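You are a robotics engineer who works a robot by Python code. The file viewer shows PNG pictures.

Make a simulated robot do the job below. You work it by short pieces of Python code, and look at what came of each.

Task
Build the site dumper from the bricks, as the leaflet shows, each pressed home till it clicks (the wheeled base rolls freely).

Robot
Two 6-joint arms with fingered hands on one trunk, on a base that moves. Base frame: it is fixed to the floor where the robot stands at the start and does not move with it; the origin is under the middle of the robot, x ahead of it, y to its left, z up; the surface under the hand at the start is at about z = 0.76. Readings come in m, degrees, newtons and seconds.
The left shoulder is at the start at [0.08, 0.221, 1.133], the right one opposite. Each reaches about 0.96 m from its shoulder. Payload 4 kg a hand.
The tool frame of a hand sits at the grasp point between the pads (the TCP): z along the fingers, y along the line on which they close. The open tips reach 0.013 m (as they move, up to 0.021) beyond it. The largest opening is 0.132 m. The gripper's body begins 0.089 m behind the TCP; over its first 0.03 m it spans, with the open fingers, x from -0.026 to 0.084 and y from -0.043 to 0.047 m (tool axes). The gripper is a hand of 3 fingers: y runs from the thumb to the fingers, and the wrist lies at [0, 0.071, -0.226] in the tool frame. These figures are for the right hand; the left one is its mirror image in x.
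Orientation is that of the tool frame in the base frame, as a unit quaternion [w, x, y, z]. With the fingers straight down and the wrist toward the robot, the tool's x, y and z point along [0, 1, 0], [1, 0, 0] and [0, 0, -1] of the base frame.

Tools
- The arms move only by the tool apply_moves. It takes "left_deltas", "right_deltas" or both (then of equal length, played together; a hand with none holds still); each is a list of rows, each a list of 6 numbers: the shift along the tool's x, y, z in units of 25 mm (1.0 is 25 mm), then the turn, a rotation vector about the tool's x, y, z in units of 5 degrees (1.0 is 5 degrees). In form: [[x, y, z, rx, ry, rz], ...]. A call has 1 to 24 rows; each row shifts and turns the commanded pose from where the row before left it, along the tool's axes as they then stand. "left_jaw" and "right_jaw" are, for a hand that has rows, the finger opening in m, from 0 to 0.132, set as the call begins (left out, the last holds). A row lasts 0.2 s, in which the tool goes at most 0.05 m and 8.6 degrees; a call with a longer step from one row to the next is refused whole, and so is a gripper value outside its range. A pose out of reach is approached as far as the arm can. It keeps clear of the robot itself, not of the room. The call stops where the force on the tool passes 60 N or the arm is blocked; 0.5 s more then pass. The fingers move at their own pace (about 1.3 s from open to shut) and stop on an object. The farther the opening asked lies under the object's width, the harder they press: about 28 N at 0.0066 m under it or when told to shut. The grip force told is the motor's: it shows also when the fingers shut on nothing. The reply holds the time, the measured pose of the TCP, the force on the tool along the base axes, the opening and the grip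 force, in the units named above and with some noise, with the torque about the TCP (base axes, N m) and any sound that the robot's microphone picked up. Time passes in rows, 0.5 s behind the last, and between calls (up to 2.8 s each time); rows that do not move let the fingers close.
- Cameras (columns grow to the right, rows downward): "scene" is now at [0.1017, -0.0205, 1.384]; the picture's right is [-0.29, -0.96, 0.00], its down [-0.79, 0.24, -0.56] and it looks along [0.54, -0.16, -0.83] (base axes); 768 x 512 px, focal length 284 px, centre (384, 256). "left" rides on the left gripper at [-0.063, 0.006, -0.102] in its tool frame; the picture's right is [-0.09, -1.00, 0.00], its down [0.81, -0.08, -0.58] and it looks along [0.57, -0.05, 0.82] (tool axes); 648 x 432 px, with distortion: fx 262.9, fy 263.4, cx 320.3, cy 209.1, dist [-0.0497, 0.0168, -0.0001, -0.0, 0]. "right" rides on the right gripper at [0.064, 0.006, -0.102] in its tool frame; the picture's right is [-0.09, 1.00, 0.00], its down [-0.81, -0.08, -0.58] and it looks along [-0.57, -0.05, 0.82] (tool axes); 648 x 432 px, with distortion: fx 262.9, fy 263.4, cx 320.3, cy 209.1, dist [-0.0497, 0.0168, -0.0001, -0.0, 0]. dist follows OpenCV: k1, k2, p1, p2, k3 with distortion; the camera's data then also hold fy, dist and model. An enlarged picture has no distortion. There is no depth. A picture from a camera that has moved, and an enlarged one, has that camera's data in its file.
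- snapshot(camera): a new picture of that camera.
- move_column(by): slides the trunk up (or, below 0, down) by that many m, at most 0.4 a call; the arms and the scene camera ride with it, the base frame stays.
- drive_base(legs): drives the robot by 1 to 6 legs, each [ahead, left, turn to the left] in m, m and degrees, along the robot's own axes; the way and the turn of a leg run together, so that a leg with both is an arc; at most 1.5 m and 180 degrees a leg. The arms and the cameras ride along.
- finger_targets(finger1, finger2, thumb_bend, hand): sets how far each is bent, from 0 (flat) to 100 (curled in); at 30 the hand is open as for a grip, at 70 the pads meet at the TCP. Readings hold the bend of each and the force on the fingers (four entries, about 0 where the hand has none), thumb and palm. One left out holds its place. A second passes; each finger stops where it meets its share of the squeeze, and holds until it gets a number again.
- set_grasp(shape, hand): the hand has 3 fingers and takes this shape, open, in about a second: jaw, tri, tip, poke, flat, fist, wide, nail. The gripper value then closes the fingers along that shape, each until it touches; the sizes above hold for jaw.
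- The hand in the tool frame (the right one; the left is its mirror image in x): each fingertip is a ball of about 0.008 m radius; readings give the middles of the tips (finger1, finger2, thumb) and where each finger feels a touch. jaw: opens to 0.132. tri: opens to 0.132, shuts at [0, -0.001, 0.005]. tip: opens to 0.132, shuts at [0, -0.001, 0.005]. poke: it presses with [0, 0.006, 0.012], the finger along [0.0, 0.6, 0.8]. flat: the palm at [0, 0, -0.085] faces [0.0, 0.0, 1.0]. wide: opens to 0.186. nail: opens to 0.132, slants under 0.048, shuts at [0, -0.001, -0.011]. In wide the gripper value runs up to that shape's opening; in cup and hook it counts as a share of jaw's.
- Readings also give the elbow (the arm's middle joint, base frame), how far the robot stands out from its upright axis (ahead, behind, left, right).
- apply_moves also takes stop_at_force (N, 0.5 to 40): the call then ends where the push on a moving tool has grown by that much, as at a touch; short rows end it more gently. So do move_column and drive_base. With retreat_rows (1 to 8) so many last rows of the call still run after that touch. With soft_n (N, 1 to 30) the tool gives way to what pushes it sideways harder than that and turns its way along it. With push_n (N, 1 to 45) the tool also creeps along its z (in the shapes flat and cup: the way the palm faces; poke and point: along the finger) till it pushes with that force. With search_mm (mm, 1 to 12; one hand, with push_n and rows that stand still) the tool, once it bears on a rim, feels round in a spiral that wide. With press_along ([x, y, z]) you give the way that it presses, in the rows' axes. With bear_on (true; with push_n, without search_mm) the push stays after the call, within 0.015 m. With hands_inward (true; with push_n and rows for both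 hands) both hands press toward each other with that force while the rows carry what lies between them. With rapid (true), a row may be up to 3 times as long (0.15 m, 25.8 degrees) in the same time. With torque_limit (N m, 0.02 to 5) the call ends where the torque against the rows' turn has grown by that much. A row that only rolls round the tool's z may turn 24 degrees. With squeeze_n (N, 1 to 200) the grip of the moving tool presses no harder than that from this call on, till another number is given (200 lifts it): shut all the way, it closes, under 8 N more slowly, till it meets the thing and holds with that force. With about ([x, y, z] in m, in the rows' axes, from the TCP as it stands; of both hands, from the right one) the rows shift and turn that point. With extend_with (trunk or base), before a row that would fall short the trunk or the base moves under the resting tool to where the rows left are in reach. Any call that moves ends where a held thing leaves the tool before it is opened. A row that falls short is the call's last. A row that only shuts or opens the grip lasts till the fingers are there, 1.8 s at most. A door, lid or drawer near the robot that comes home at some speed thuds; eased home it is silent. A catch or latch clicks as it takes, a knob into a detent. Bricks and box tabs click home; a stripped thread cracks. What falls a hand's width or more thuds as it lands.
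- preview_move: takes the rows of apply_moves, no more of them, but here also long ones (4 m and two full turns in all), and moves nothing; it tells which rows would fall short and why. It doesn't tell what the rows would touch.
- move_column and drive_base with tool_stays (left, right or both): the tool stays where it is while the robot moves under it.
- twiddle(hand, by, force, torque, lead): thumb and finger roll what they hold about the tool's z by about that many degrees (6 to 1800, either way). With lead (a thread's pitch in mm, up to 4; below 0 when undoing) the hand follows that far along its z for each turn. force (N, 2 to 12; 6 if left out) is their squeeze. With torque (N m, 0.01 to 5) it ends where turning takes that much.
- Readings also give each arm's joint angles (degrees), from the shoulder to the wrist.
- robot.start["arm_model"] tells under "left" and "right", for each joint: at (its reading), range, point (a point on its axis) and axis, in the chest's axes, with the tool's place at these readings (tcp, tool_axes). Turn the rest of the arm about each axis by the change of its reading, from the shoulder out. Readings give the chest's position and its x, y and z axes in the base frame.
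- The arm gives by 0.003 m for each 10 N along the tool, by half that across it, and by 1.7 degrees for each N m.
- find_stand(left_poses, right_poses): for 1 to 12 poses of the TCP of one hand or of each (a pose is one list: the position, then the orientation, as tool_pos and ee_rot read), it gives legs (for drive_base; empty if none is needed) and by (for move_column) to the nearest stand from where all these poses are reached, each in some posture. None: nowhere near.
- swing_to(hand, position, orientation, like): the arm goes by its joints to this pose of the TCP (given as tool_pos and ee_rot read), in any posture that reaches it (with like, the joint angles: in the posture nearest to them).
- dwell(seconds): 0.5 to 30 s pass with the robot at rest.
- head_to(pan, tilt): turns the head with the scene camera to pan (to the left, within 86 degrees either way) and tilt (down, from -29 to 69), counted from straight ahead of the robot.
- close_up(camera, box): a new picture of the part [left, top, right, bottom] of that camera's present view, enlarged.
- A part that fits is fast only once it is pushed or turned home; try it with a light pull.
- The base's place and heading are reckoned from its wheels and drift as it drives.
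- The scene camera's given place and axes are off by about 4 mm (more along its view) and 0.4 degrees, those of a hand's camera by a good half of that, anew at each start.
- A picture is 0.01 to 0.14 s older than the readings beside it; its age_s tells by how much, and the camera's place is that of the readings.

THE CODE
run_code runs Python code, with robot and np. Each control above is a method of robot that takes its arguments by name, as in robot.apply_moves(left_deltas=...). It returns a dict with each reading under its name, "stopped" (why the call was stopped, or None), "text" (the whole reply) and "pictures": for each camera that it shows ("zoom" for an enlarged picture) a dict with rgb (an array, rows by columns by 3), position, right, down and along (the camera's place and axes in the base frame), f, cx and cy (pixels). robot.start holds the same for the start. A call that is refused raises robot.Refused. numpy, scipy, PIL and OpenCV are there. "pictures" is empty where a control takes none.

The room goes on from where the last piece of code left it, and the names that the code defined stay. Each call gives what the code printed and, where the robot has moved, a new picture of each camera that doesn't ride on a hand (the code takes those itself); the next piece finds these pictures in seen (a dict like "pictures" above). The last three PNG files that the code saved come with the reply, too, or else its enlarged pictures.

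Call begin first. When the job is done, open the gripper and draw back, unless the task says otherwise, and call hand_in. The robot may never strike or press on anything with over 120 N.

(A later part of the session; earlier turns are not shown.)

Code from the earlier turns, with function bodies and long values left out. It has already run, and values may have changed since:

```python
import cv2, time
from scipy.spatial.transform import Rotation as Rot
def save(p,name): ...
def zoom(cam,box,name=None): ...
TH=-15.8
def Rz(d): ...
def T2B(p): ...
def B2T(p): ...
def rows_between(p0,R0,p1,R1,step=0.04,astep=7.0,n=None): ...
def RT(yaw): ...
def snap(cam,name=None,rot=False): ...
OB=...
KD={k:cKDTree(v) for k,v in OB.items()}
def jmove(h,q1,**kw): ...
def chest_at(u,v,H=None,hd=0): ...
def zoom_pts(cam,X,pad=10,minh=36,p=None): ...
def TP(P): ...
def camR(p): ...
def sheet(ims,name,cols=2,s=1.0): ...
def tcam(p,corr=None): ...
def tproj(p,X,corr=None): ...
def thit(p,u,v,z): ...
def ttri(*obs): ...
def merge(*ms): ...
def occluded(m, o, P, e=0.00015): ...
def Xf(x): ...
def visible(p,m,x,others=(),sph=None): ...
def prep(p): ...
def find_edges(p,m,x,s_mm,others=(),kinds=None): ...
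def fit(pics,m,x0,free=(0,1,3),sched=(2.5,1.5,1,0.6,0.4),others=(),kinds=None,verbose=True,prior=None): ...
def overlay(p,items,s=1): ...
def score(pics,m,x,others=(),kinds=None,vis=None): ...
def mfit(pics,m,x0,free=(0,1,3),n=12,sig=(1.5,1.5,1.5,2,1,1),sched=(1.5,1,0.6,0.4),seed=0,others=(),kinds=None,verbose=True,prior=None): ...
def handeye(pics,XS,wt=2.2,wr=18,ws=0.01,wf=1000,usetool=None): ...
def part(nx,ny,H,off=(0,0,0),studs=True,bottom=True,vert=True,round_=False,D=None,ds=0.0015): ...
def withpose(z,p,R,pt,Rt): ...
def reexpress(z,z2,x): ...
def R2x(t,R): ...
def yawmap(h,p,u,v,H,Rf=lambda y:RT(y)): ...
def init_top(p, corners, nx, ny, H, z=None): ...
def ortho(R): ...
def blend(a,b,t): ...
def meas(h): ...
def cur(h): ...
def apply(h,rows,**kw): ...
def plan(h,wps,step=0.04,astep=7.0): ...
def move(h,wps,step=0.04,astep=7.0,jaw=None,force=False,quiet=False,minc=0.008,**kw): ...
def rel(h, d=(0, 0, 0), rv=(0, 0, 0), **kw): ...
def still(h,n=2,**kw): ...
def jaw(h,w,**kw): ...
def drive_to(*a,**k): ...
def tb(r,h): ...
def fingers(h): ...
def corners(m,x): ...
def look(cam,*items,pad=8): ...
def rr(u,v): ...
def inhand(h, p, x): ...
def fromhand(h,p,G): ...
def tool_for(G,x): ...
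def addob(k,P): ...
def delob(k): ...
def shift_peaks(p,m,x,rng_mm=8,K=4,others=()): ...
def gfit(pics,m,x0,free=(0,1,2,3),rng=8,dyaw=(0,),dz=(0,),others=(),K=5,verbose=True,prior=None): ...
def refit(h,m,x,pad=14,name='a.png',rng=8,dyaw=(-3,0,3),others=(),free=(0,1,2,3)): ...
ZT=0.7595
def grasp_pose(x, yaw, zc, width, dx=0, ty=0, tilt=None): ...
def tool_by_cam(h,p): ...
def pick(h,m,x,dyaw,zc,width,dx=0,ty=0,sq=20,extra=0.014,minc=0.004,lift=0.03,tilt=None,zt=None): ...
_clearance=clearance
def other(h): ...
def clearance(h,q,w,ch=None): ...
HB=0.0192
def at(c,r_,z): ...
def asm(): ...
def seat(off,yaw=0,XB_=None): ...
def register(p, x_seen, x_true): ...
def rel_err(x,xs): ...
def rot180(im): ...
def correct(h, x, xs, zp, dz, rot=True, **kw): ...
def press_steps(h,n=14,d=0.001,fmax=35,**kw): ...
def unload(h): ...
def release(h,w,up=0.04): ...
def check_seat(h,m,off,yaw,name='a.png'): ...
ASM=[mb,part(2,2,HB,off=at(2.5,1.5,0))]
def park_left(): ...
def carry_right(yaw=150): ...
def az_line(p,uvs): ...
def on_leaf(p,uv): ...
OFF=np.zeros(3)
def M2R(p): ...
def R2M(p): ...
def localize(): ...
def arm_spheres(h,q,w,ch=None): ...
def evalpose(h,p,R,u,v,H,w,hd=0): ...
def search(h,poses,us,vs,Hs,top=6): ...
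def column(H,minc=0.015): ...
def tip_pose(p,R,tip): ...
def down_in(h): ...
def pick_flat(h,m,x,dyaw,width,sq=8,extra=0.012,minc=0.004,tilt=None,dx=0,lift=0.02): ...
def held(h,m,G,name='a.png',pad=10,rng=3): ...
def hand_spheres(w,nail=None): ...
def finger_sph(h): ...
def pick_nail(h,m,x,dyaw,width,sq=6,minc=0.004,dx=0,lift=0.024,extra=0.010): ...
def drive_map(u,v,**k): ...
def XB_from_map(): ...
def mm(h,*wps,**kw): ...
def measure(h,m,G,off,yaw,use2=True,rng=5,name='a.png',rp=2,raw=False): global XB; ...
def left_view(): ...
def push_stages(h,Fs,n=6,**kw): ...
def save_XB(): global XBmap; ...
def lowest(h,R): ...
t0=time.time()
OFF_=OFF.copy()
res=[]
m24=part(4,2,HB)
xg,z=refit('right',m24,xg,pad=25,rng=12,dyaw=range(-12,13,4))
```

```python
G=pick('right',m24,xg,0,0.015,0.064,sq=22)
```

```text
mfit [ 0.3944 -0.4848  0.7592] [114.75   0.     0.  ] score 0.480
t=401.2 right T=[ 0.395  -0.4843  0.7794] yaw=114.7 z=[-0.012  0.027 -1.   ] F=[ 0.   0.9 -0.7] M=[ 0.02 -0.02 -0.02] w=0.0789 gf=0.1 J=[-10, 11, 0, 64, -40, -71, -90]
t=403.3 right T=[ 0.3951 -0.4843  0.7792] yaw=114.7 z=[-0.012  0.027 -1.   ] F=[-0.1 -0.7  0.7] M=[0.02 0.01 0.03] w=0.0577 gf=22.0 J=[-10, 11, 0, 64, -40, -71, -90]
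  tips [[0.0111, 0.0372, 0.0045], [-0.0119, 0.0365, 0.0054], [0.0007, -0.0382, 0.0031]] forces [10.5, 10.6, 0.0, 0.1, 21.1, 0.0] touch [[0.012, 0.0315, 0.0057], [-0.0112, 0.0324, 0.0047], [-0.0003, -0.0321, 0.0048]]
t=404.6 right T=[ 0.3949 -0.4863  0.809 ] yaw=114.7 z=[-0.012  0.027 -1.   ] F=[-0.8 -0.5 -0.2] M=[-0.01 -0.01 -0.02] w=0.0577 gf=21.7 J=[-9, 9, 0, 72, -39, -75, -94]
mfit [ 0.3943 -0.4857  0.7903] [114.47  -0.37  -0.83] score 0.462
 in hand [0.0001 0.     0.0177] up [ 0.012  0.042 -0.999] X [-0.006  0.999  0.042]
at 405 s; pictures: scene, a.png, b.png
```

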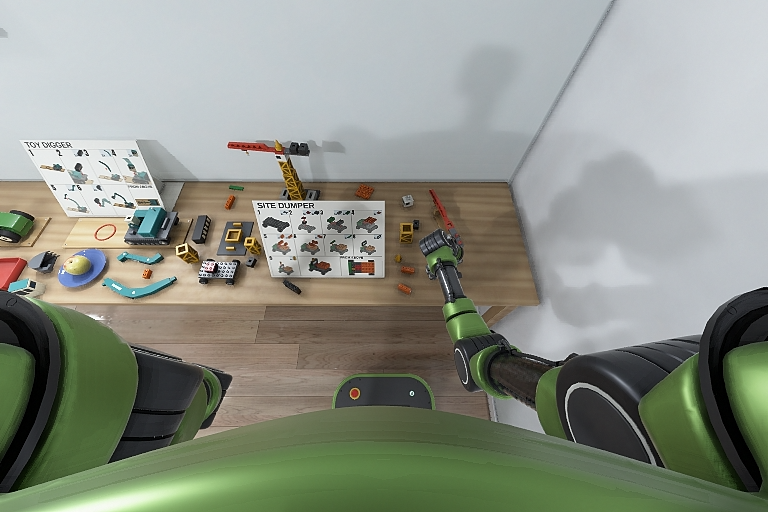

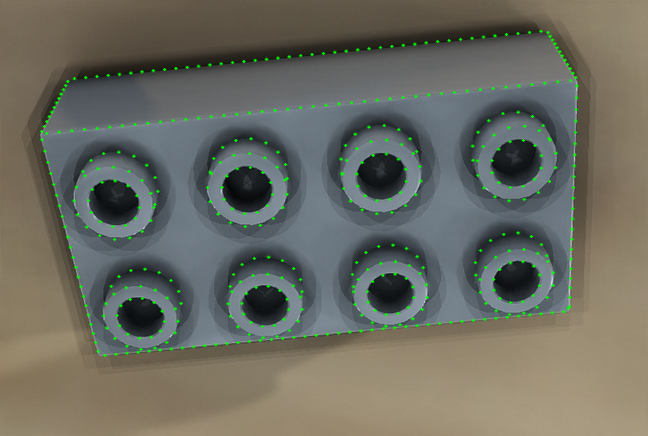

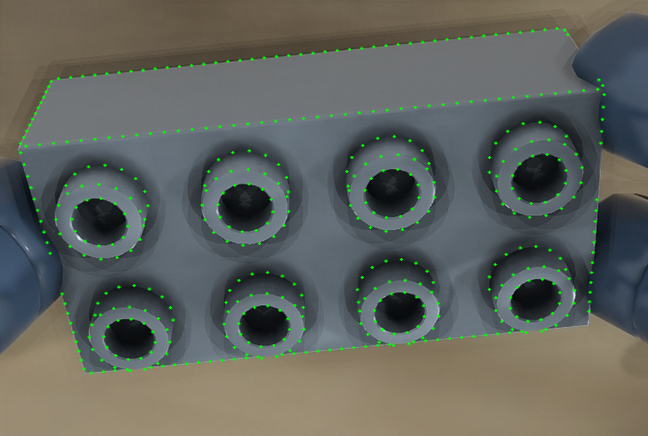

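```python
r=rel('right',(0,0,0.08)); r=mm('right',(0.28,-0.40,0.95,160))
r=drive_map(-0.17,0.30); r=drive_map(-0.15,0.315)
oG=at(5.5,1.5,0)
XB=XB_from_map(); xs=seat(oG,-90); tp,tR=tool_for(G,xs)
r=move('right',[(tp+[0,0,0.07],tR),(tp+[0,0,0.04],tR)],step=0.025)
r=left_view(); r=still('right',1)
G,x,xs,zp=measure('right',m24,G,oG,-90,rng=7)
```

```text
t=406.0 right T=[ 0.3956 -0.483   0.8859] yaw=114.6 z=[-0.009  0.024 -1.   ] F=[ 0.6 -0.2 -0.8] M=[0.02 0.01 0.01] w=0.0577 gf=22.0 J=[-10, 7, 0, 87, -38, -86, -102]
t=407.9 right T=[ 0.3102 -0.3766  0.9492] yaw=162.5 z=[ 0.004 -0.001 -1.   ] F=[ 0.2 -0.5  0. ] M=[ 0.01 -0.02  0.  ] w=0.0577 gf=22.2 J=[-26, -6, 0, 113, -29, -78, -134]
stand (array([-0.1745,  0.2978]), 4.0) None
localize [19.   36.08  3.52] inliers 156 of 231
 map stand [-0.1707  0.2994]
stand (array([-0.1555,  0.3158]), 4.0) None
localize [18.16 34.62  3.46] inliers 152 of 229
 map stand [-0.1501  0.3169]
t=415.9 right T=[0.3629 0.3012 0.8519] yaw=181.7 z=[-0.043 -0.015 -0.999] F=[ 0.5 -1.4  0.2] M=[ 0.    0.   -0.01] w=0.0577 gf=22.2 J=[-26, 5, 0, 85, -20, -57, -147]
t=420.2 left T=[0.2737 0.5029 0.86  ] yaw=218.6 z=[ 0.262 -0.328 -0.907] F=[ 0.5 -0.4  0.2] M=[-0.    0.01  0.  ] w=0.1319 gf=0.0 J=[-6, -20, 0, 106, -15, -42, -123]
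mfit [0.362  0.3337 0.7925] [271.69   0.16  -0.13] score 0.599
 one view : d mm [-1.73  0.36 41.  ] rot [-0.37  0.92 -0.09] score 0.485
mfit [0.3639 0.3358 0.7922] [271.91  -0.02   0.33] score 0.554
 two views: d mm [-1.7   0.33 41.07] rot [-0.3   0.73 -0.2 ]
at 421 s; pictures: scene, a.png
```

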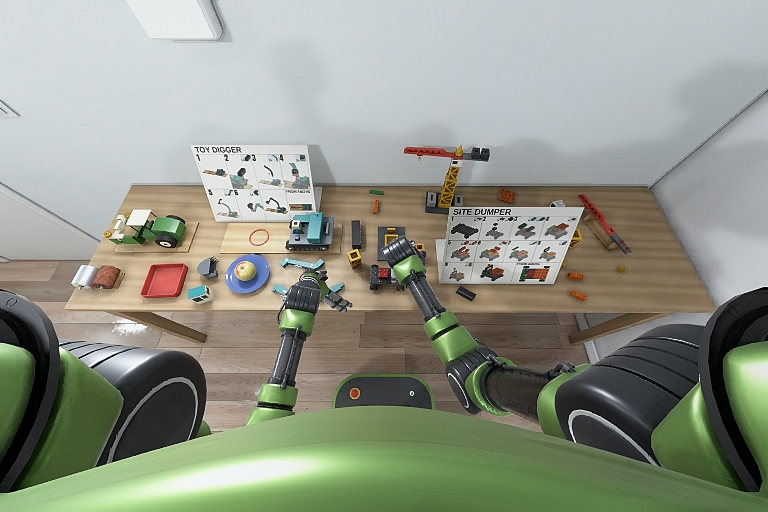

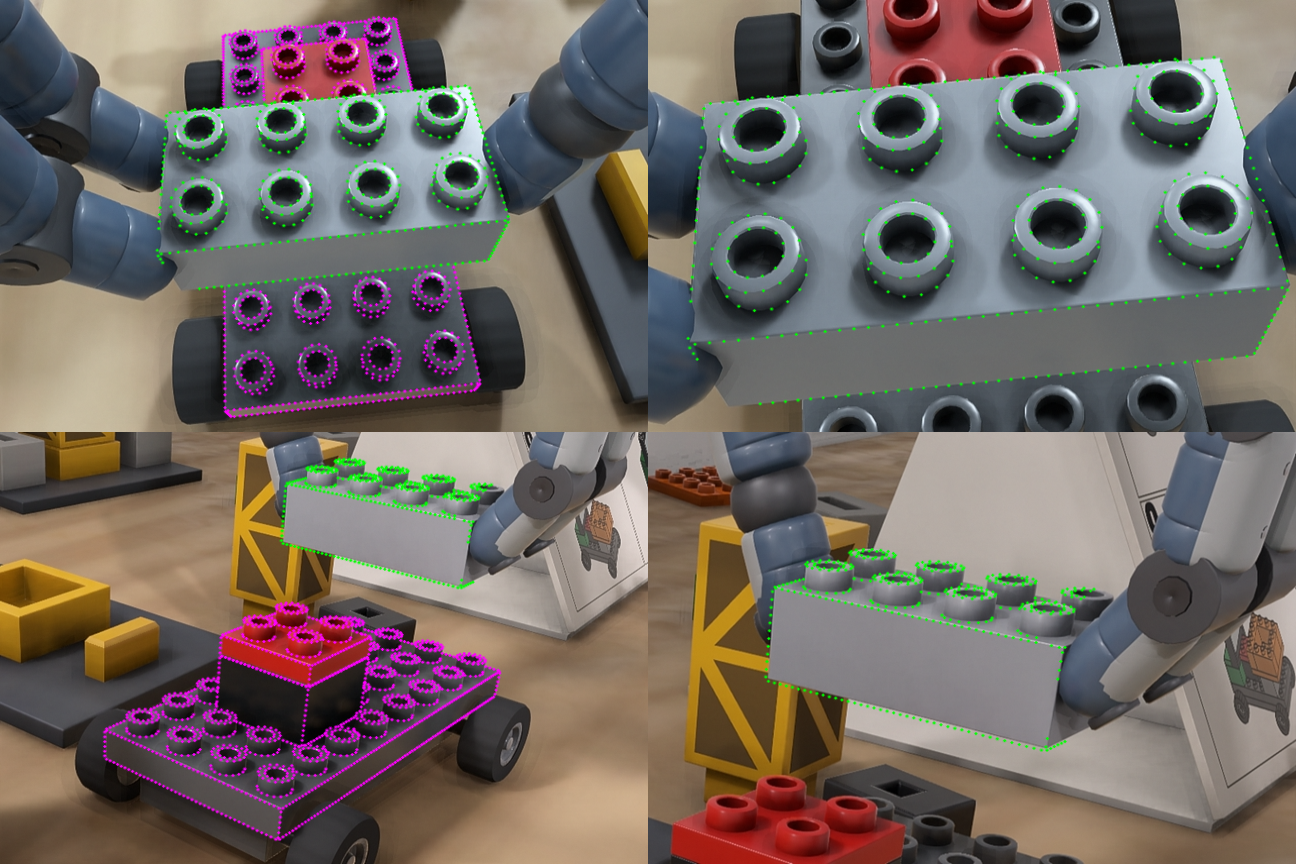

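```python
def servo_down(h,m,G,off,yaw,x,xs,zp,use2=True,hs=(0.010,0.0068)):
    for k,dz in enumerate(hs):
        d,rv=rel_err(x,xs); g=1.0 if k==0 else 0.8; rv=np.where(np.abs(rv)>0.35,rv,0)*0.7
        t,_=Xf(x); tp,tR=tool_by_cam(h,zp); D=Rot.from_rotvec(-np.radians(rv)).as_matrix(); dd=np.r_[-d[:2]*g,dz-d[2]]+(D-np.eye(3))@(tp-t)
        r=rel(h,dd,-rv,step=0.005,stop_at_force=4,minc=0.002,quiet=True); r=still(h)
        G,x,xs,zp=measure(h,m,G,off,yaw,use2=use2,rng=3,name=None)
    d,rv=rel_err(x,xs)
    r=rel(h,(-d[0]*.7,-d[1]*.7,-(d[2]-0.005)),step=0.002,stop_at_force=3,minc=0.002,quiet=True)
    r=still(h,8,push_n=3,press_along=down_in(h)); tb(r,h)
    return measure(h,m,G,off,yaw,use2=use2,rng=2,raw=True)
G,x,xs,zp=servo_down('right',m24,G,oG,-90,x,xs,zp)
```

```text
mfit [0.3627 0.3324 0.7927] [271.7   -0.12  -0.04] score 0.610
 one view : d mm [1.11 0.   9.36] rot [-0.22  0.55 -0.09] score 0.515
mfit [0.3638 0.3355 0.7925] [272.1    0.1    0.39] score 0.507
 two views: d mm [ 1.21 -0.12  9.6 ] rot [-0.17  0.23 -0.24]
mfit [0.3637 0.3323 0.7931] [271.71  -0.14  -0.02] score 0.615
 one view : d mm [-0.03 -0.51  6.1 ] rot [-0.22  0.5  -0.12] score 0.516
mfit [0.3638 0.3355 0.7926] [272.1    0.05   0.54] score 0.509
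 two views: d mm [ 0.07 -0.62  6.35] rot [-0.13  0.12 -0.28]
t=426.6 right T=[0.3655 0.2992 0.815 ] yaw=181.8 z=[-0.034 -0.012 -0.999] F=[-0.8  0.5  2.3] M=[ 0.03 -0.01  0.  ] w=0.0577 gf=22.2 J=[-25, 6, 0, 77, -22, -50, -144]
mfit [0.3628 0.3337 0.7932] [271.68  -0.12  -0.01] score 0.616
 one view : d mm [ 0.91 -0.41  3.8 ] rot [ 0.89  0.34 -0.12] score 0.522
mfit [0.3639 0.3353 0.7925] [272.1    0.03   0.43] score 0.509
 two views: d mm [ 0.99 -0.5   4.  ] rot [ 0.96  0.04 -0.25]
at 427 s; pictures: scene, a.png
```

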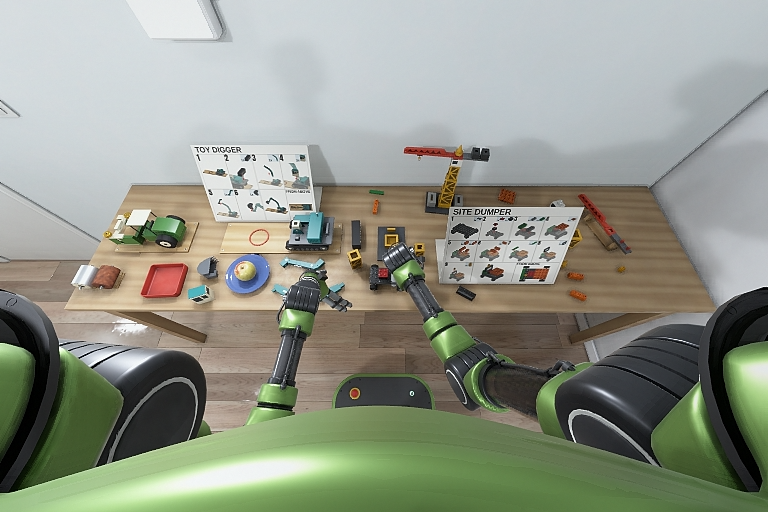

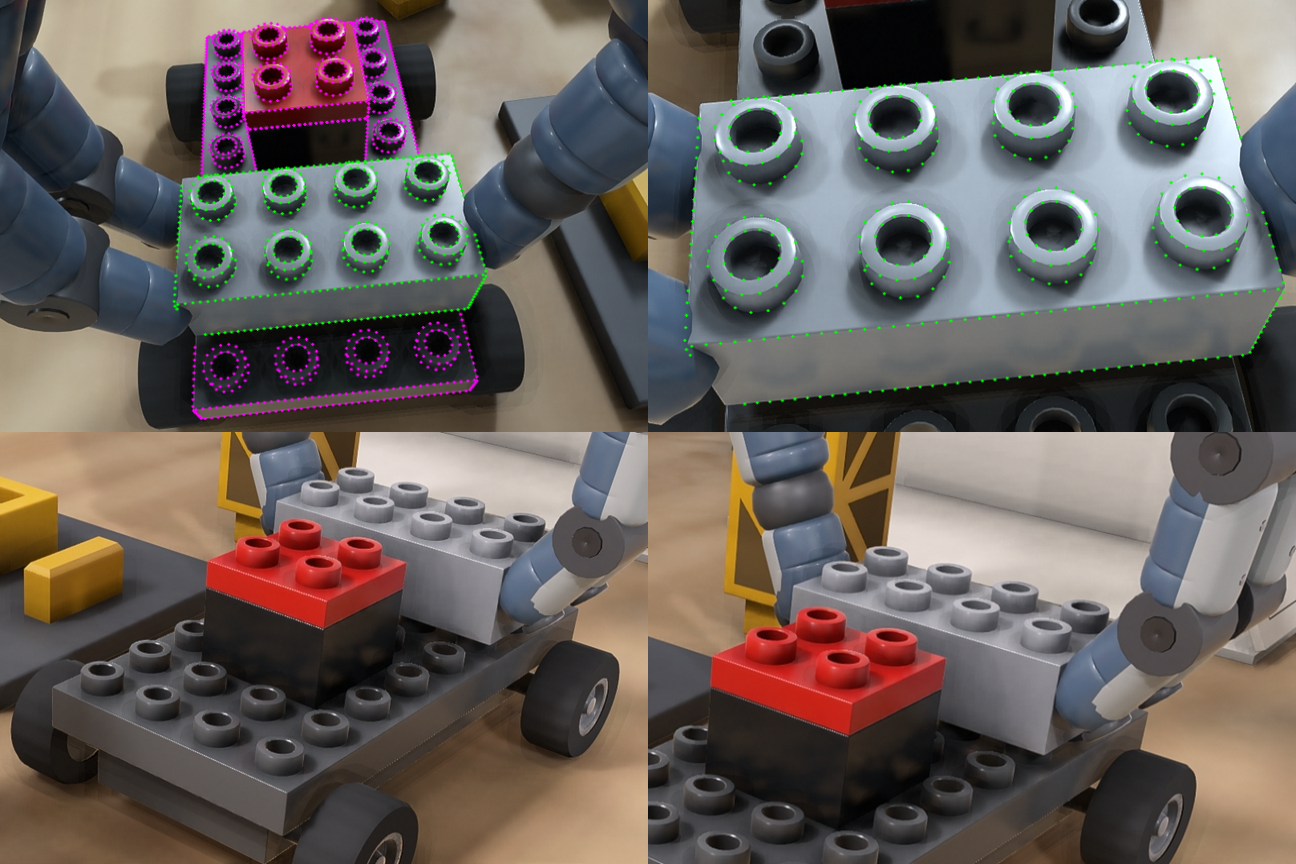

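```python
def nudge(h,m,G,off,yaw,x,xs,use2=True,tol=0.0006,n=3):
    for k in range(n):
        d,rv=rel_err(x,xs)
        if np.hypot(d[0],d[1])<tol: break
        r=rel(h,(-d[0]*.85,-d[1]*.85,0.0003),minc=0.002,quiet=True); r=still(h,5,push_n=2.5,press_along=down_in(h)); tb(r,h)
        G,x,xs,zp=measure(h,m,G,off,yaw,use2=use2,rng=2,raw=True)
    return G,x,xs
G,x,xs=nudge('right',m24,G,oG,-90,x,xs)
r=jaw('right',0.0,squeeze_n=30)
r=push_stages('right',(8,14))
G,x,xs,zp=measure('right',m24,G,oG,-90,rng=2,raw=True)
```

```text
t=428.6 right T=[0.364  0.3036 0.8119] yaw=181.8 z=[-0.034 -0.012 -0.999] F=[-0.1 -0.   2.3] M=[-0.01 -0.08  0.  ] w=0.0577 gf=21.9 J=[-26, 6, 0, 77, -22, -50, -143]
mfit [0.363  0.3341 0.7924] [271.7   -0.13  -0.11] score 0.617
 one view : d mm [ 0.86 -0.41  3.84] rot [ 0.87  0.3  -0.19] score 0.519
mfit [0.3639 0.3367 0.7925] [271.98  -0.08   0.63] score 0.509
 two views: d mm [ 0.97 -0.44  3.95] rot [ 1.   -0.09 -0.37]
t=430.1 right T=[0.3639 0.3036 0.812 ] yaw=181.8 z=[-0.034 -0.012 -0.999] F=[-0.3 -0.5  2. ] M=[ 0.   -0.05  0.02] w=0.0577 gf=22.0 J=[-26, 6, 0, 77, -22, -50, -143]
mfit [0.363  0.3343 0.7925] [271.7   -0.12  -0.13] score 0.617
 one view : d mm [ 0.83 -0.43  3.79] rot [ 0.87  0.32 -0.15] score 0.519
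mfit [0.3638 0.3368 0.7926] [271.97  -0.07   0.63] score 0.508
 two views: d mm [ 0.96 -0.47  3.91] rot [ 0.99 -0.09 -0.34]
t=432.0 right T=[0.3637 0.3012 0.8135] yaw=181.7 z=[-0.035 -0.014 -0.999] F=[0.6 0.3 2.5] M=[ 0.05 -0.09 -0.03] w=0.0577 gf=21.9 J=[-26, 6, 0, 77, -23, -50, -143]
mfit [0.3623 0.3344 0.7922] [271.7   -0.03  -0.06] score 0.617
 one view : d mm [-0.62 -0.38  3.73] rot [ 0.89  0.19 -0.15] score 0.521
mfit [0.3637 0.3374 0.7925] [271.97  -0.07   0.63] score 0.509
 two views: d mm [-0.51 -0.41  3.86] rot [ 1.03 -0.19 -0.31]
t=434.0 right T=[0.3645 0.3018 0.8134] yaw=181.7 z=[-0.031 -0.012 -0.999] F=[-2.   0.6  8.8] M=[ 0.02 -0.1   0.01] w=0.0575 gf=28.6 J=[-26, 6, 0, 77, -23, -50, -143]
  tips [[0.0123, 0.0359, 0.0055], [-0.0126, 0.0349, 0.0059], [0.0001, -0.0389, 0.0038]] forces [14.6, 14.3, 0.0, 0.0, 27.7, 0.0] touch [[0.011, 0.0308, 0.0041], [-0.0108, 0.0313, 0.004], [0.0, -0.0309, 0.0044]]
t=435.4 right T=[0.3647 0.3022 0.813 ] yaw=181.7 z=[-0.03  -0.01  -0.999] F=[-2.6  0.6 14.2] M=[ 0.06 -0.04  0.  ] w=0.0575 gf=27.9 J=[-26, 6, 0, 76, -23, -50, -143]
  tips [[0.0114, 0.0374, 0.0036], [-0.0126, 0.0349, 0.0059], [0.0002, -0.0382, 0.003]] forces [15.0, 15.5, 0.0, 0.0, 28.2, 0.0] touch [[0.0122, 0.0315, 0.0039], [-0.0108, 0.0307, 0.0036], [0.0, -0.0317, 0.005]]
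mfit [0.3635 0.3361 0.7925] [271.68  -0.04  -0.06] score 0.617
 one view : d mm [-0.64 -0.39  3.66] rot [ 0.85  0.15 -0.09] score 0.522
mfit [0.3631 0.339  0.7918] [271.99   0.05   0.45] score 0.510
 two views: d mm [-0.54 -0.5   3.9 ] rot [ 0.95 -0.15 -0.22]
at 435 s; pictures: scene, a.png
```

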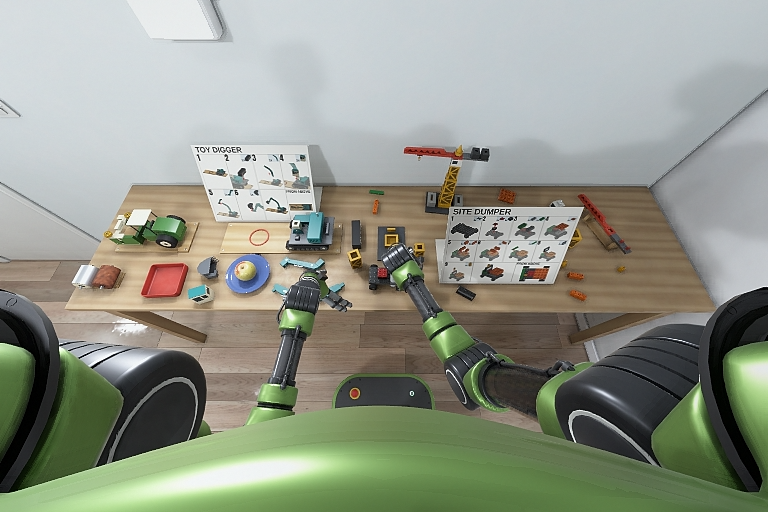

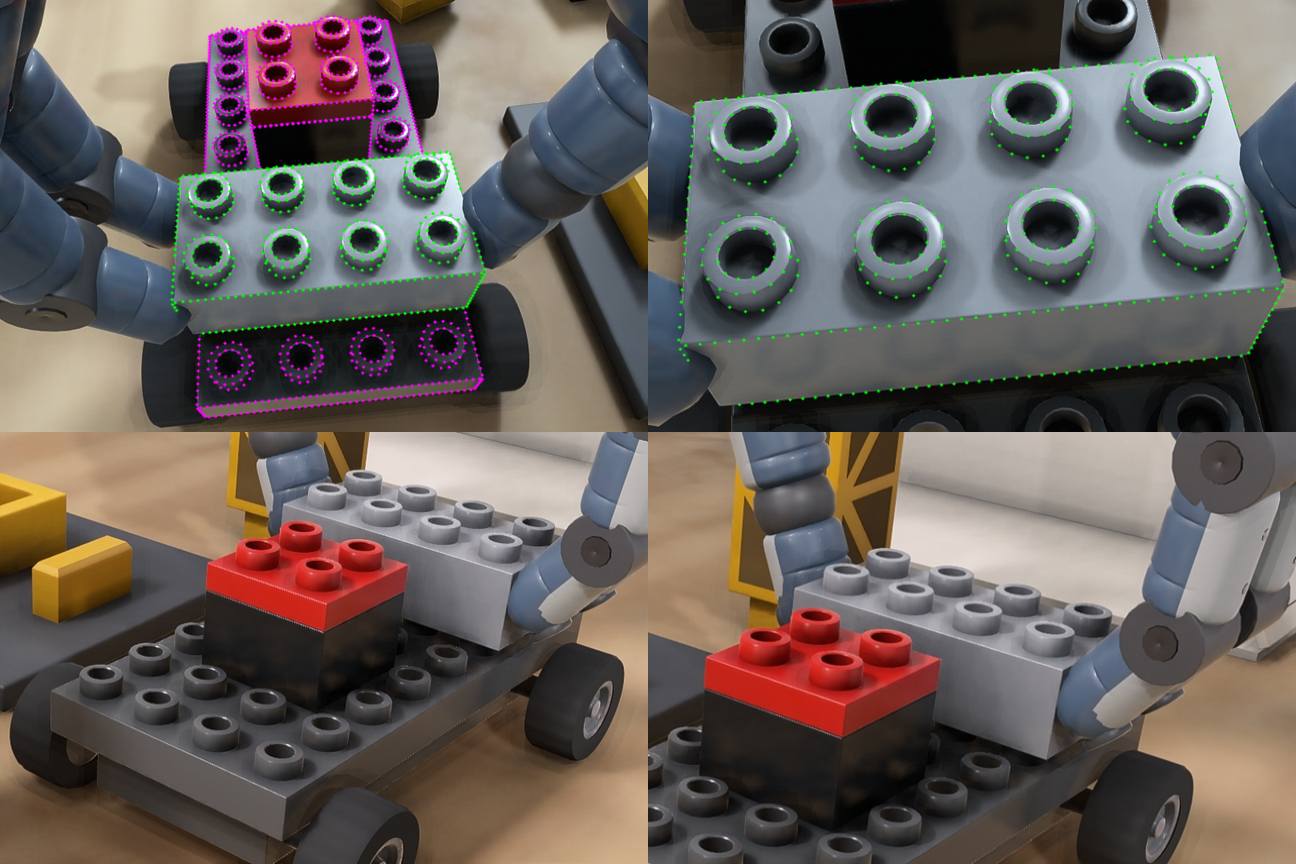

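```python
r=push_stages('right',(19,24))
G,x,xs,zp=measure('right',m24,G,oG,-90,rng=2,raw=True)
```

```text
t=437.1 right T=[0.3652 0.3043 0.812 ] yaw=181.7 z=[-0.033 -0.011 -0.999] F=[-0.7  0.6 19.6] M=[0.02 0.07 0.01] w=0.0576 gf=27.6 J=[-26, 6, 0, 76, -23, -50, -143]
  tips [[0.0114, 0.0374, 0.0036], [-0.0122, 0.0368, 0.0035], [0.0002, -0.0372, 0.0025]] forces [15.4, 16.1, 0.1, 0.0, 30.5, 0.0] touch [[0.0116, 0.0314, 0.0042], [-0.0106, 0.0321, 0.0047], [0.0003, -0.0316, 0.0039]]
t=438.6 right T=[0.3656 0.3049 0.8116] yaw=181.8 z=[-0.033 -0.011 -0.999] F=[-3.6  0.  24. ] M=[0.   0.17 0.  ] w=0.0576 gf=27.9 J=[-26, 6, 0, 76, -22, -50, -143]
  tips [[0.0114, 0.0374, 0.0036], [-0.0122, 0.0368, 0.0035], [0.0002, -0.0372, 0.0025]] forces [16.5, 16.4, 0.0, 0.0, 30.5, 0.1] touch [[0.0121, 0.0336, 0.0047], [-0.0109, 0.0318, 0.0038], [0.0003, -0.0319, 0.0029]]
mfit [0.3625 0.338  0.7929] [271.8   -0.13   0.05] score 0.619
 one view : d mm [-0.59 -0.36  3.69] rot [ 0.88  0.2  -0.06] score 0.521
mfit [0.3638 0.3397 0.7921] [271.96  -0.14   0.63] score 0.510
 two views: d mm [-0.46 -0.39  3.81] rot [ 1.   -0.24 -0.25]
at 439 s; pictures: scene, a.png
```

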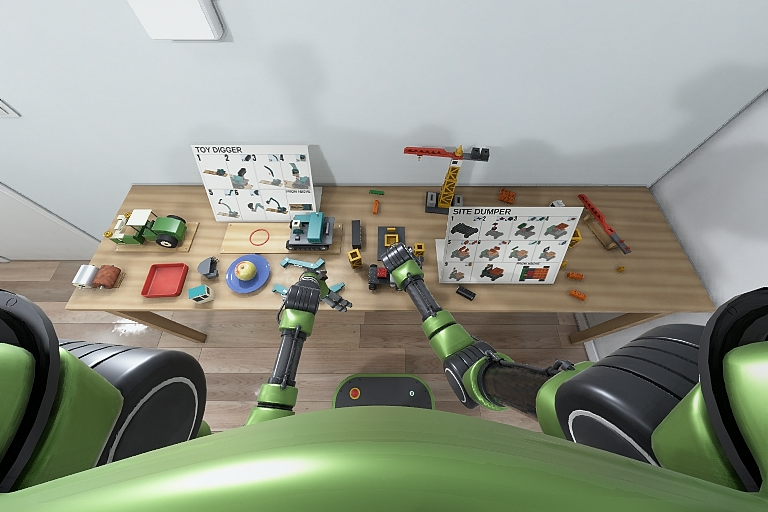

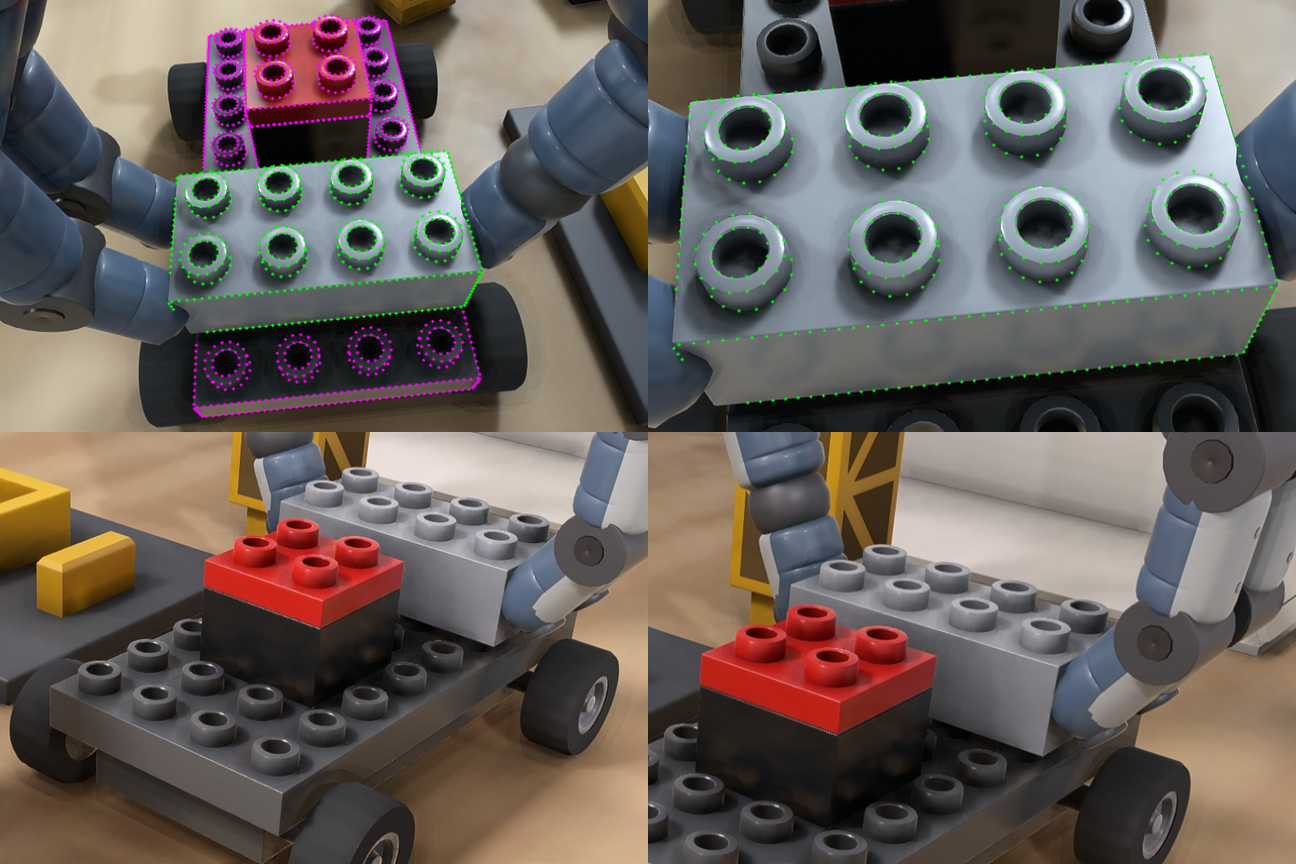

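```python
def hop(h,d,rv=(0,0,0),up=0.005,about=None):
    # up, across, and down again: every try ends with the same downward approach
    p,R=cur(h); D=Rot.from_rotvec(np.radians(T2B(rv))).as_matrix(); p2=p+T2B(d)
    if about is not None: p2=p2+(D-np.eye(3))@(-R@about)
    rows,poses=plan(h,[(p+[0,0,up],R),(p2+[0,0,up],D@R)],step=0.006); rows+=[[0]*6]
    a,_=rows_between(p2+[0,0,up],D@R,p2,D@R,step=0.0013); rows+=a+[[0]*6]*2
    return apply(h,rows)
def aim(h,m,G,off,yaw,dz=0.0056,use2=False,n=4,tol=0.00025,bias=(0,0)):
    for k in range(n+1):
        G,x,xs,zp=measure(h,m,G,off,yaw,use2=use2,rng=3,name=None); d,rv=rel_err(x,xs); d[:2]-=bias
        if k==n or (k>0 and np.abs(d[:2]).max()<tol and abs(rv[2])<0.4 and abs(d[2]-dz)<0.001): break
        rv=np.where(np.abs(rv)>[0.5,0.5,0.2],rv,0)*0.8
        r=hop(h,np.r_[-d[:2]*(1 if k==0 else .8),dz-d[2]],-rv,about=G[0])
    return G,x,xs,zp
unload('right'); r=rel('right',(0,0,0.004),step=0.002); r=still('right')
G,x,xs,zp=aim('right',m24,G,oG,-90)
```

```text
t=440.5 right T=[0.3636 0.3025 0.8131] yaw=181.7 z=[-0.034 -0.01  -0.999] F=[1.2 0.  1.7] M=[0.05 0.02 0.  ] w=0.0577 gf=27.9 J=[-26, 6, 0, 77, -22, -50, -143]
t=441.5 right T=[0.3632 0.3016 0.816 ] yaw=181.7 z=[-0.033 -0.011 -0.999] F=[-0.5 -0.   0.6] M=[-0.02  0.04 -0.01] w=0.0577 gf=28.3 J=[-26, 6, 0, 78, -22, -51, -144]
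mfit [0.3626 0.3342 0.7919] [271.8   -0.06  -0.02] score 0.613
 one view : d mm [-1.55 -0.11  6.82] rot [ 0.06 -0.25 -0.04] score 0.515
mfit [0.3629 0.3328 0.7919] [271.74  -0.05  -0.01] score 0.617
 one view : d mm [-0.4   0.62  5.61] rot [ 0.01 -0.28 -0.03] score 0.512
mfit [0.3624 0.334  0.7928] [271.81  -0.09  -0.12] score 0.617
 one view : d mm [-1.09  0.49  6.27] rot [ 0.04 -0.24 -0.03] score 0.514
mfit [0.363  0.3331 0.7935] [271.77  -0.01  -0.15] score 0.615
 one view : d mm [ 0.01 -0.12  6.04] rot [-0.01 -0.26 -0.04] score 0.510
at 448 s; pictures: scene, 1178_zoom.png, 1183_zoom.png, 1185_zoom.png
```

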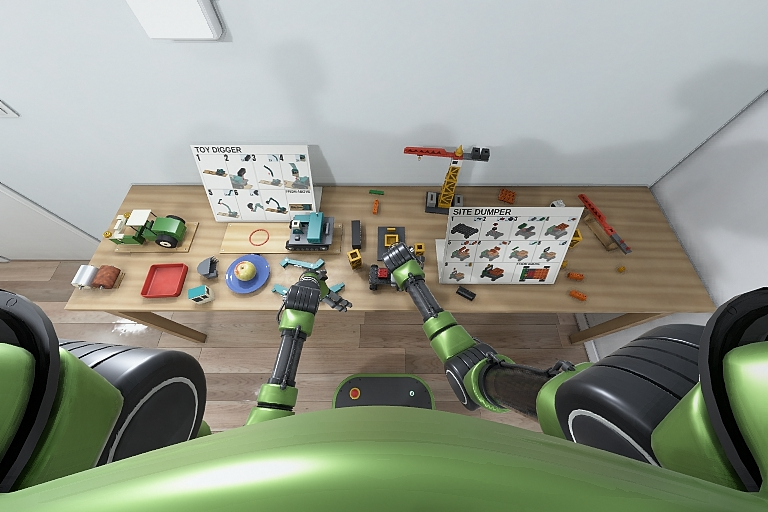

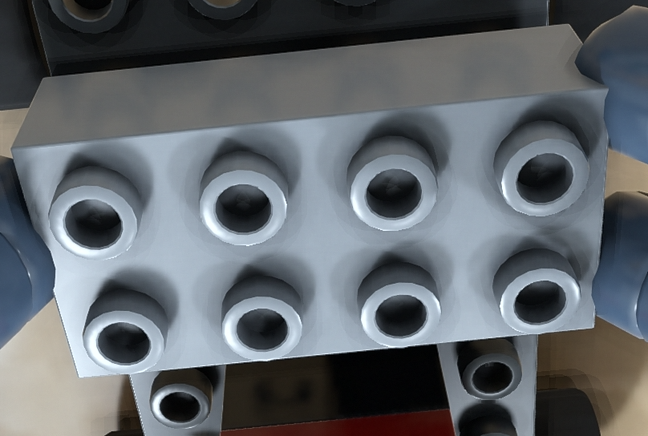

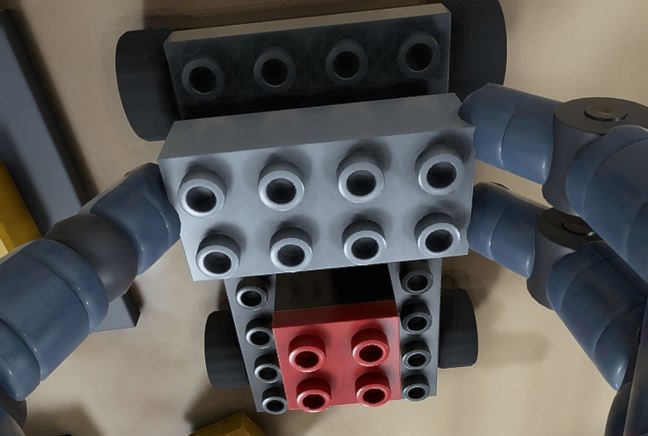

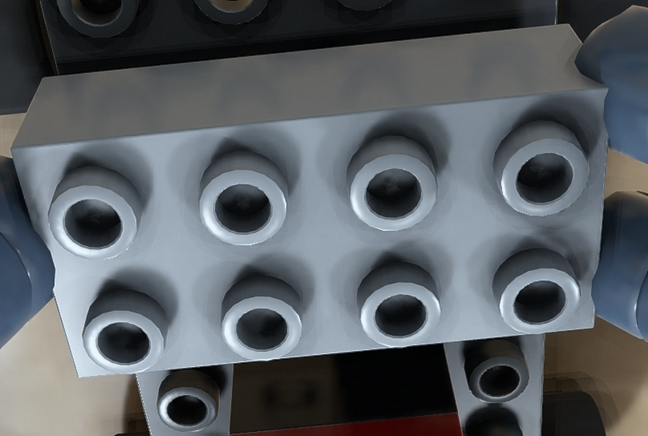

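```python
def plain(h,d,n=3,**kw):
    p,R=cur(h); row=list(map(float,np.r_[R.T@T2B(d)/n/0.025,0,0,0])); r=apply(h,[row]*n+[[0]*6]*2,**kw); tb(r,h); return r
r=plain('right',(0,0,-0.0035))
G,x,xs,zp=measure('right',m24,G,oG,-90,rng=2,raw=True)
```

```text
t=448.7 right T=[0.3662 0.3017 0.8129] yaw=181.8 z=[-0.034 -0.01  -0.999] F=[ 0.9 -0.1  0.4] M=[0.03 0.03 0.04] w=0.0577 gf=27.6 J=[-25, 6, 0, 77, -22, -50, -143]
mfit [0.363  0.3336 0.7913] [271.69  -0.1   -0.04] score 0.618
 one view : d mm [-0.11  0.44  3.37] rot [ 0.2  -0.27  0.01] score 0.513
mfit [0.3636 0.3354 0.7911] [272.05   0.04   0.42] score 0.514
 two views: d mm [-0.03  0.26  3.71] rot [ 0.24 -0.57 -0.12]
at 449 s; pictures: scene, a.png
```

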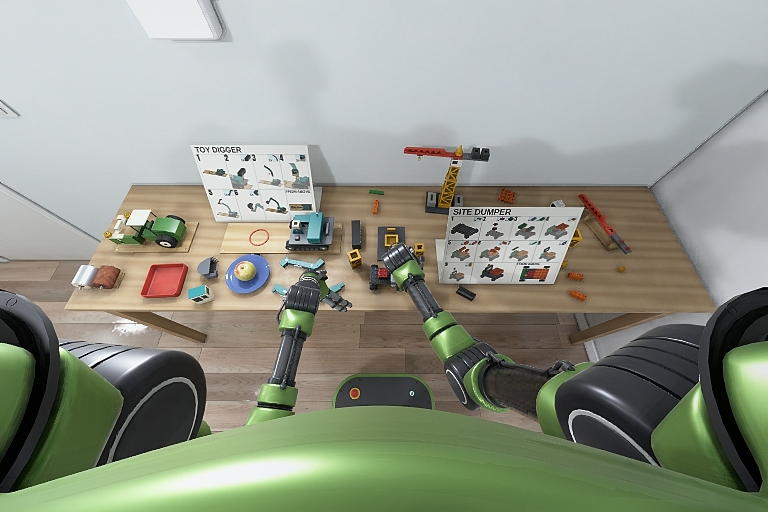

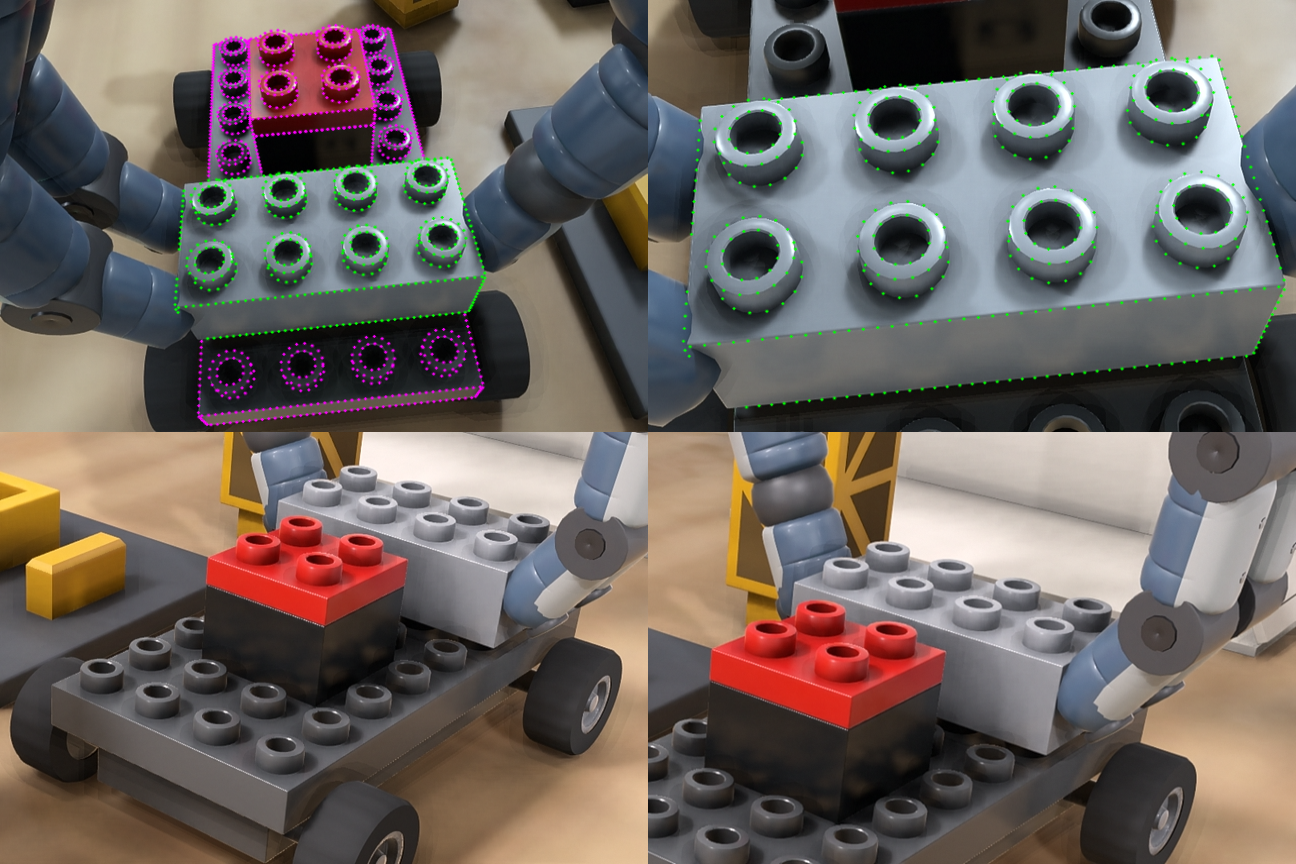

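```python
r=push_stages('right',(6,14,20,25))
G,x,xs,zp=measure('right',m24,G,oG,-90,rng=2,raw=True)
```

```text
t=450.3 right T=[0.3661 0.3009 0.8129] yaw=181.8 z=[-0.034 -0.01  -0.999] F=[-1.4 -0.3  5.6] M=[-0.    0.05  0.02] w=0.0577 gf=27.5 J=[-25, 6, 0, 76, -22, -50, -143]
  tips [[0.0123, 0.0372, 0.0053], [-0.012, 0.0378, 0.0046], [0.0002, -0.0372, 0.0025]] forces [14.6, 14.5, 0.1, 0.0, 28.0, 0.0] touch [[0.0118, 0.0331, 0.0033], [-0.0103, 0.0325, 0.0058], [0.0008, -0.0308, 0.0034]]
t=451.8 right T=[0.3651 0.3036 0.811 ] yaw=181.8 z=[-0.032 -0.006 -0.999] F=[-2.2  0.  12.8] M=[0.03 0.11 0.05] w=0.0581 gf=28.0 J=[-25, 6, 0, 76, -22, -50, -143]
  tips [[0.0123, 0.0372, 0.0053], [-0.012, 0.0378, 0.0046], [0.0004, -0.0364, 0.0026]] forces [15.4, 15.5, 0.1, 0.0, 27.9, 0.0] touch [[0.0126, 0.0327, 0.0044], [-0.012, 0.033, 0.0047], [-0.0005, -0.0304, 0.0033]]
t=453.1 right T=[0.3657 0.3046 0.8094] yaw=181.8 z=[-0.03  -0.008 -1.   ] F=[-2.4 -0.4 16.7] M=[0.01 0.05 0.03] w=0.0582 gf=28.0 J=[-25, 6, 0, 75, -22, -49, -143]
  tips [[0.0123, 0.0372, 0.0053], [-0.012, 0.0378, 0.0046], [0.0004, -0.0364, 0.0026]] forces [16.0, 16.0, 0.0, 0.0, 29.6, 0.0] touch [[0.0128, 0.0327, 0.0043], [-0.012, 0.0326, 0.0033], [-0.0001, -0.0313, 0.0033]]
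t=454.6 right T=[0.3667 0.3027 0.806 ] yaw=181.9 z=[-0.033 -0.008 -0.999] F=[-3.8  0.9 24.5] M=[0.03 0.32 0.06] w=0.0582 gf=27.9 J=[-25, 7, 0, 74, -22, -49, -143] >> heard: click
  tips [[0.0123, 0.0372, 0.0053], [-0.012, 0.0378, 0.0046], [0.0004, -0.0364, 0.0026]] forces [16.3, 16.6, 0.1, 0.1, 28.9, 0.1] touch [[0.012, 0.033, 0.0042], [-0.0125, 0.0333, 0.004], [-0.0001, -0.031, 0.0028]]
mfit [0.362  0.3349 0.7933] [271.8   -0.14  -0.05] score 0.621
 one view : d mm [-0.1   0.47 -0.4 ] rot [0.54 0.01 0.07] score 0.526
mfit [0.3635 0.338  0.792 ] [272.    -0.08   0.55] score 0.508
 two views: d mm [ 0.02  0.29 -0.2 ] rot [ 0.41 -0.33 -0.12]
at 455 s; pictures: scene, a.png
```

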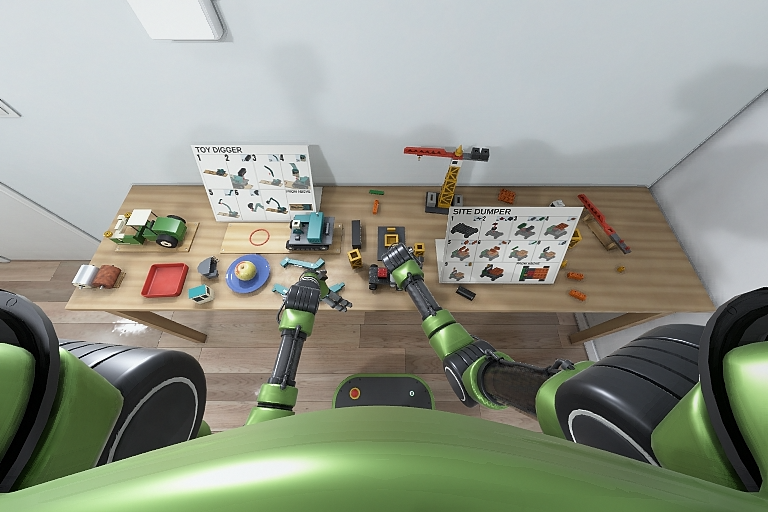

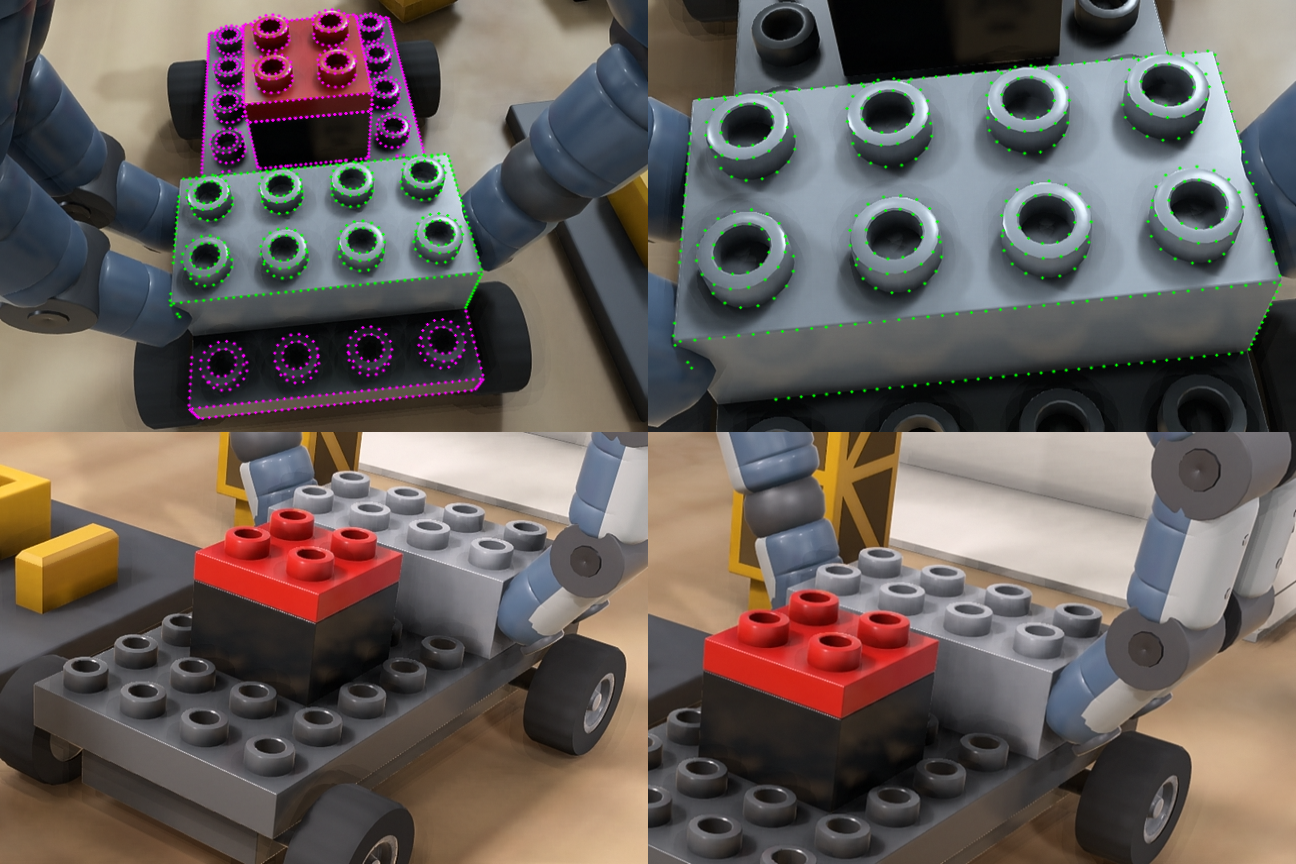

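```python
r=release('right',0.078,0.08)
ASM.append(part(2,4,HB,off=oG)); save_XB()
OFF_=OFF.copy(); OFF[:]=0; g1=OB['gcw1']; delob('gcw1')
for yaw in (281,):
    ps=[((0.594,-0.012,0.779),RT(yaw),0.078),((0.605,-0.07,0.84),RT(yaw),0.078),((0.62,-0.16,0.86),RT(yaw),0.078),((0.62,-0.16,1.08),RT(yaw),0.078)]
    search('left',ps,(0.10,0.14,0.18,0.22),(-0.35,-0.28,-0.2,-0.1,0.0),(1.50,1.54,1.58),8)
    for p,R,w in ps:
        q=evalpose('left',p,R,0.18,-0.2,1.58,w)[2]; print(p,q,_clearance('left',q,w,chest_at(0.18,-0.2,1.58))[:3])
addob('gcw1',g1); OFF[:]=OFF_
```

```text
t=456.4 right T=[0.3653 0.3018 0.8096] yaw=181.7 z=[-0.038 -0.012 -0.999] F=[ 0.5 -0.5  0. ] M=[-0.01  0.04  0.04] w=0.058 gf=27.3 J=[-25, 6, 0, 76, -22, -50, -143]
t=460.7 right T=[0.3642 0.3016 0.8876] yaw=181.7 z=[-0.033 -0.011 -0.999] F=[ 0.1 -0.1 -0.3] M=[0. 0. 0.] w=0.0762 gf=0.0 J=[-26, 4, 0, 91, -19, -62, -149]
XBmap [  0.3675   0.3048   0.7933 268.342    0.       0.    ]
(0.594, -0.012, 0.779) [-16, 8, 0, 50, -35, -82, -50] [('leaflet', (-0.003, 'arm')), ('crane', (0.025, 'hand')), ('mast2', (0.148, 'hand'))]
(0.605, -0.07, 0.84) [-24, 7, 0, 64, -32, -96, -51] [('crane', (0.02, 'hand')), ('leaflet', (0.029, 'hand')), ('gcw2', (0.124, 'hand'))]
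(0.62, -0.16, 0.86) [-34, 16, 0, 56, -28, -101, -43] [('leaflet', (0.033, 'hand')), ('crane', (0.066, 'hand')), ('gcw2', (0.073, 'hand'))]
Traceback (most recent call last):
  File "code101", line 9, in <module>
    q=evalpose('left',p,R,0.18,-0.2,1.58,w)[2]; print(p,q,_clearance('left',q,w,chest_at(0.18,-0.2,1.58))[:3])
      ~~~~~~~~~~~~~~~~~~~~~~~~~~~~~~~~~~~~~^^^
TypeError: 'NoneType' object is not subscriptable
at 461 s; pictures: scene
```

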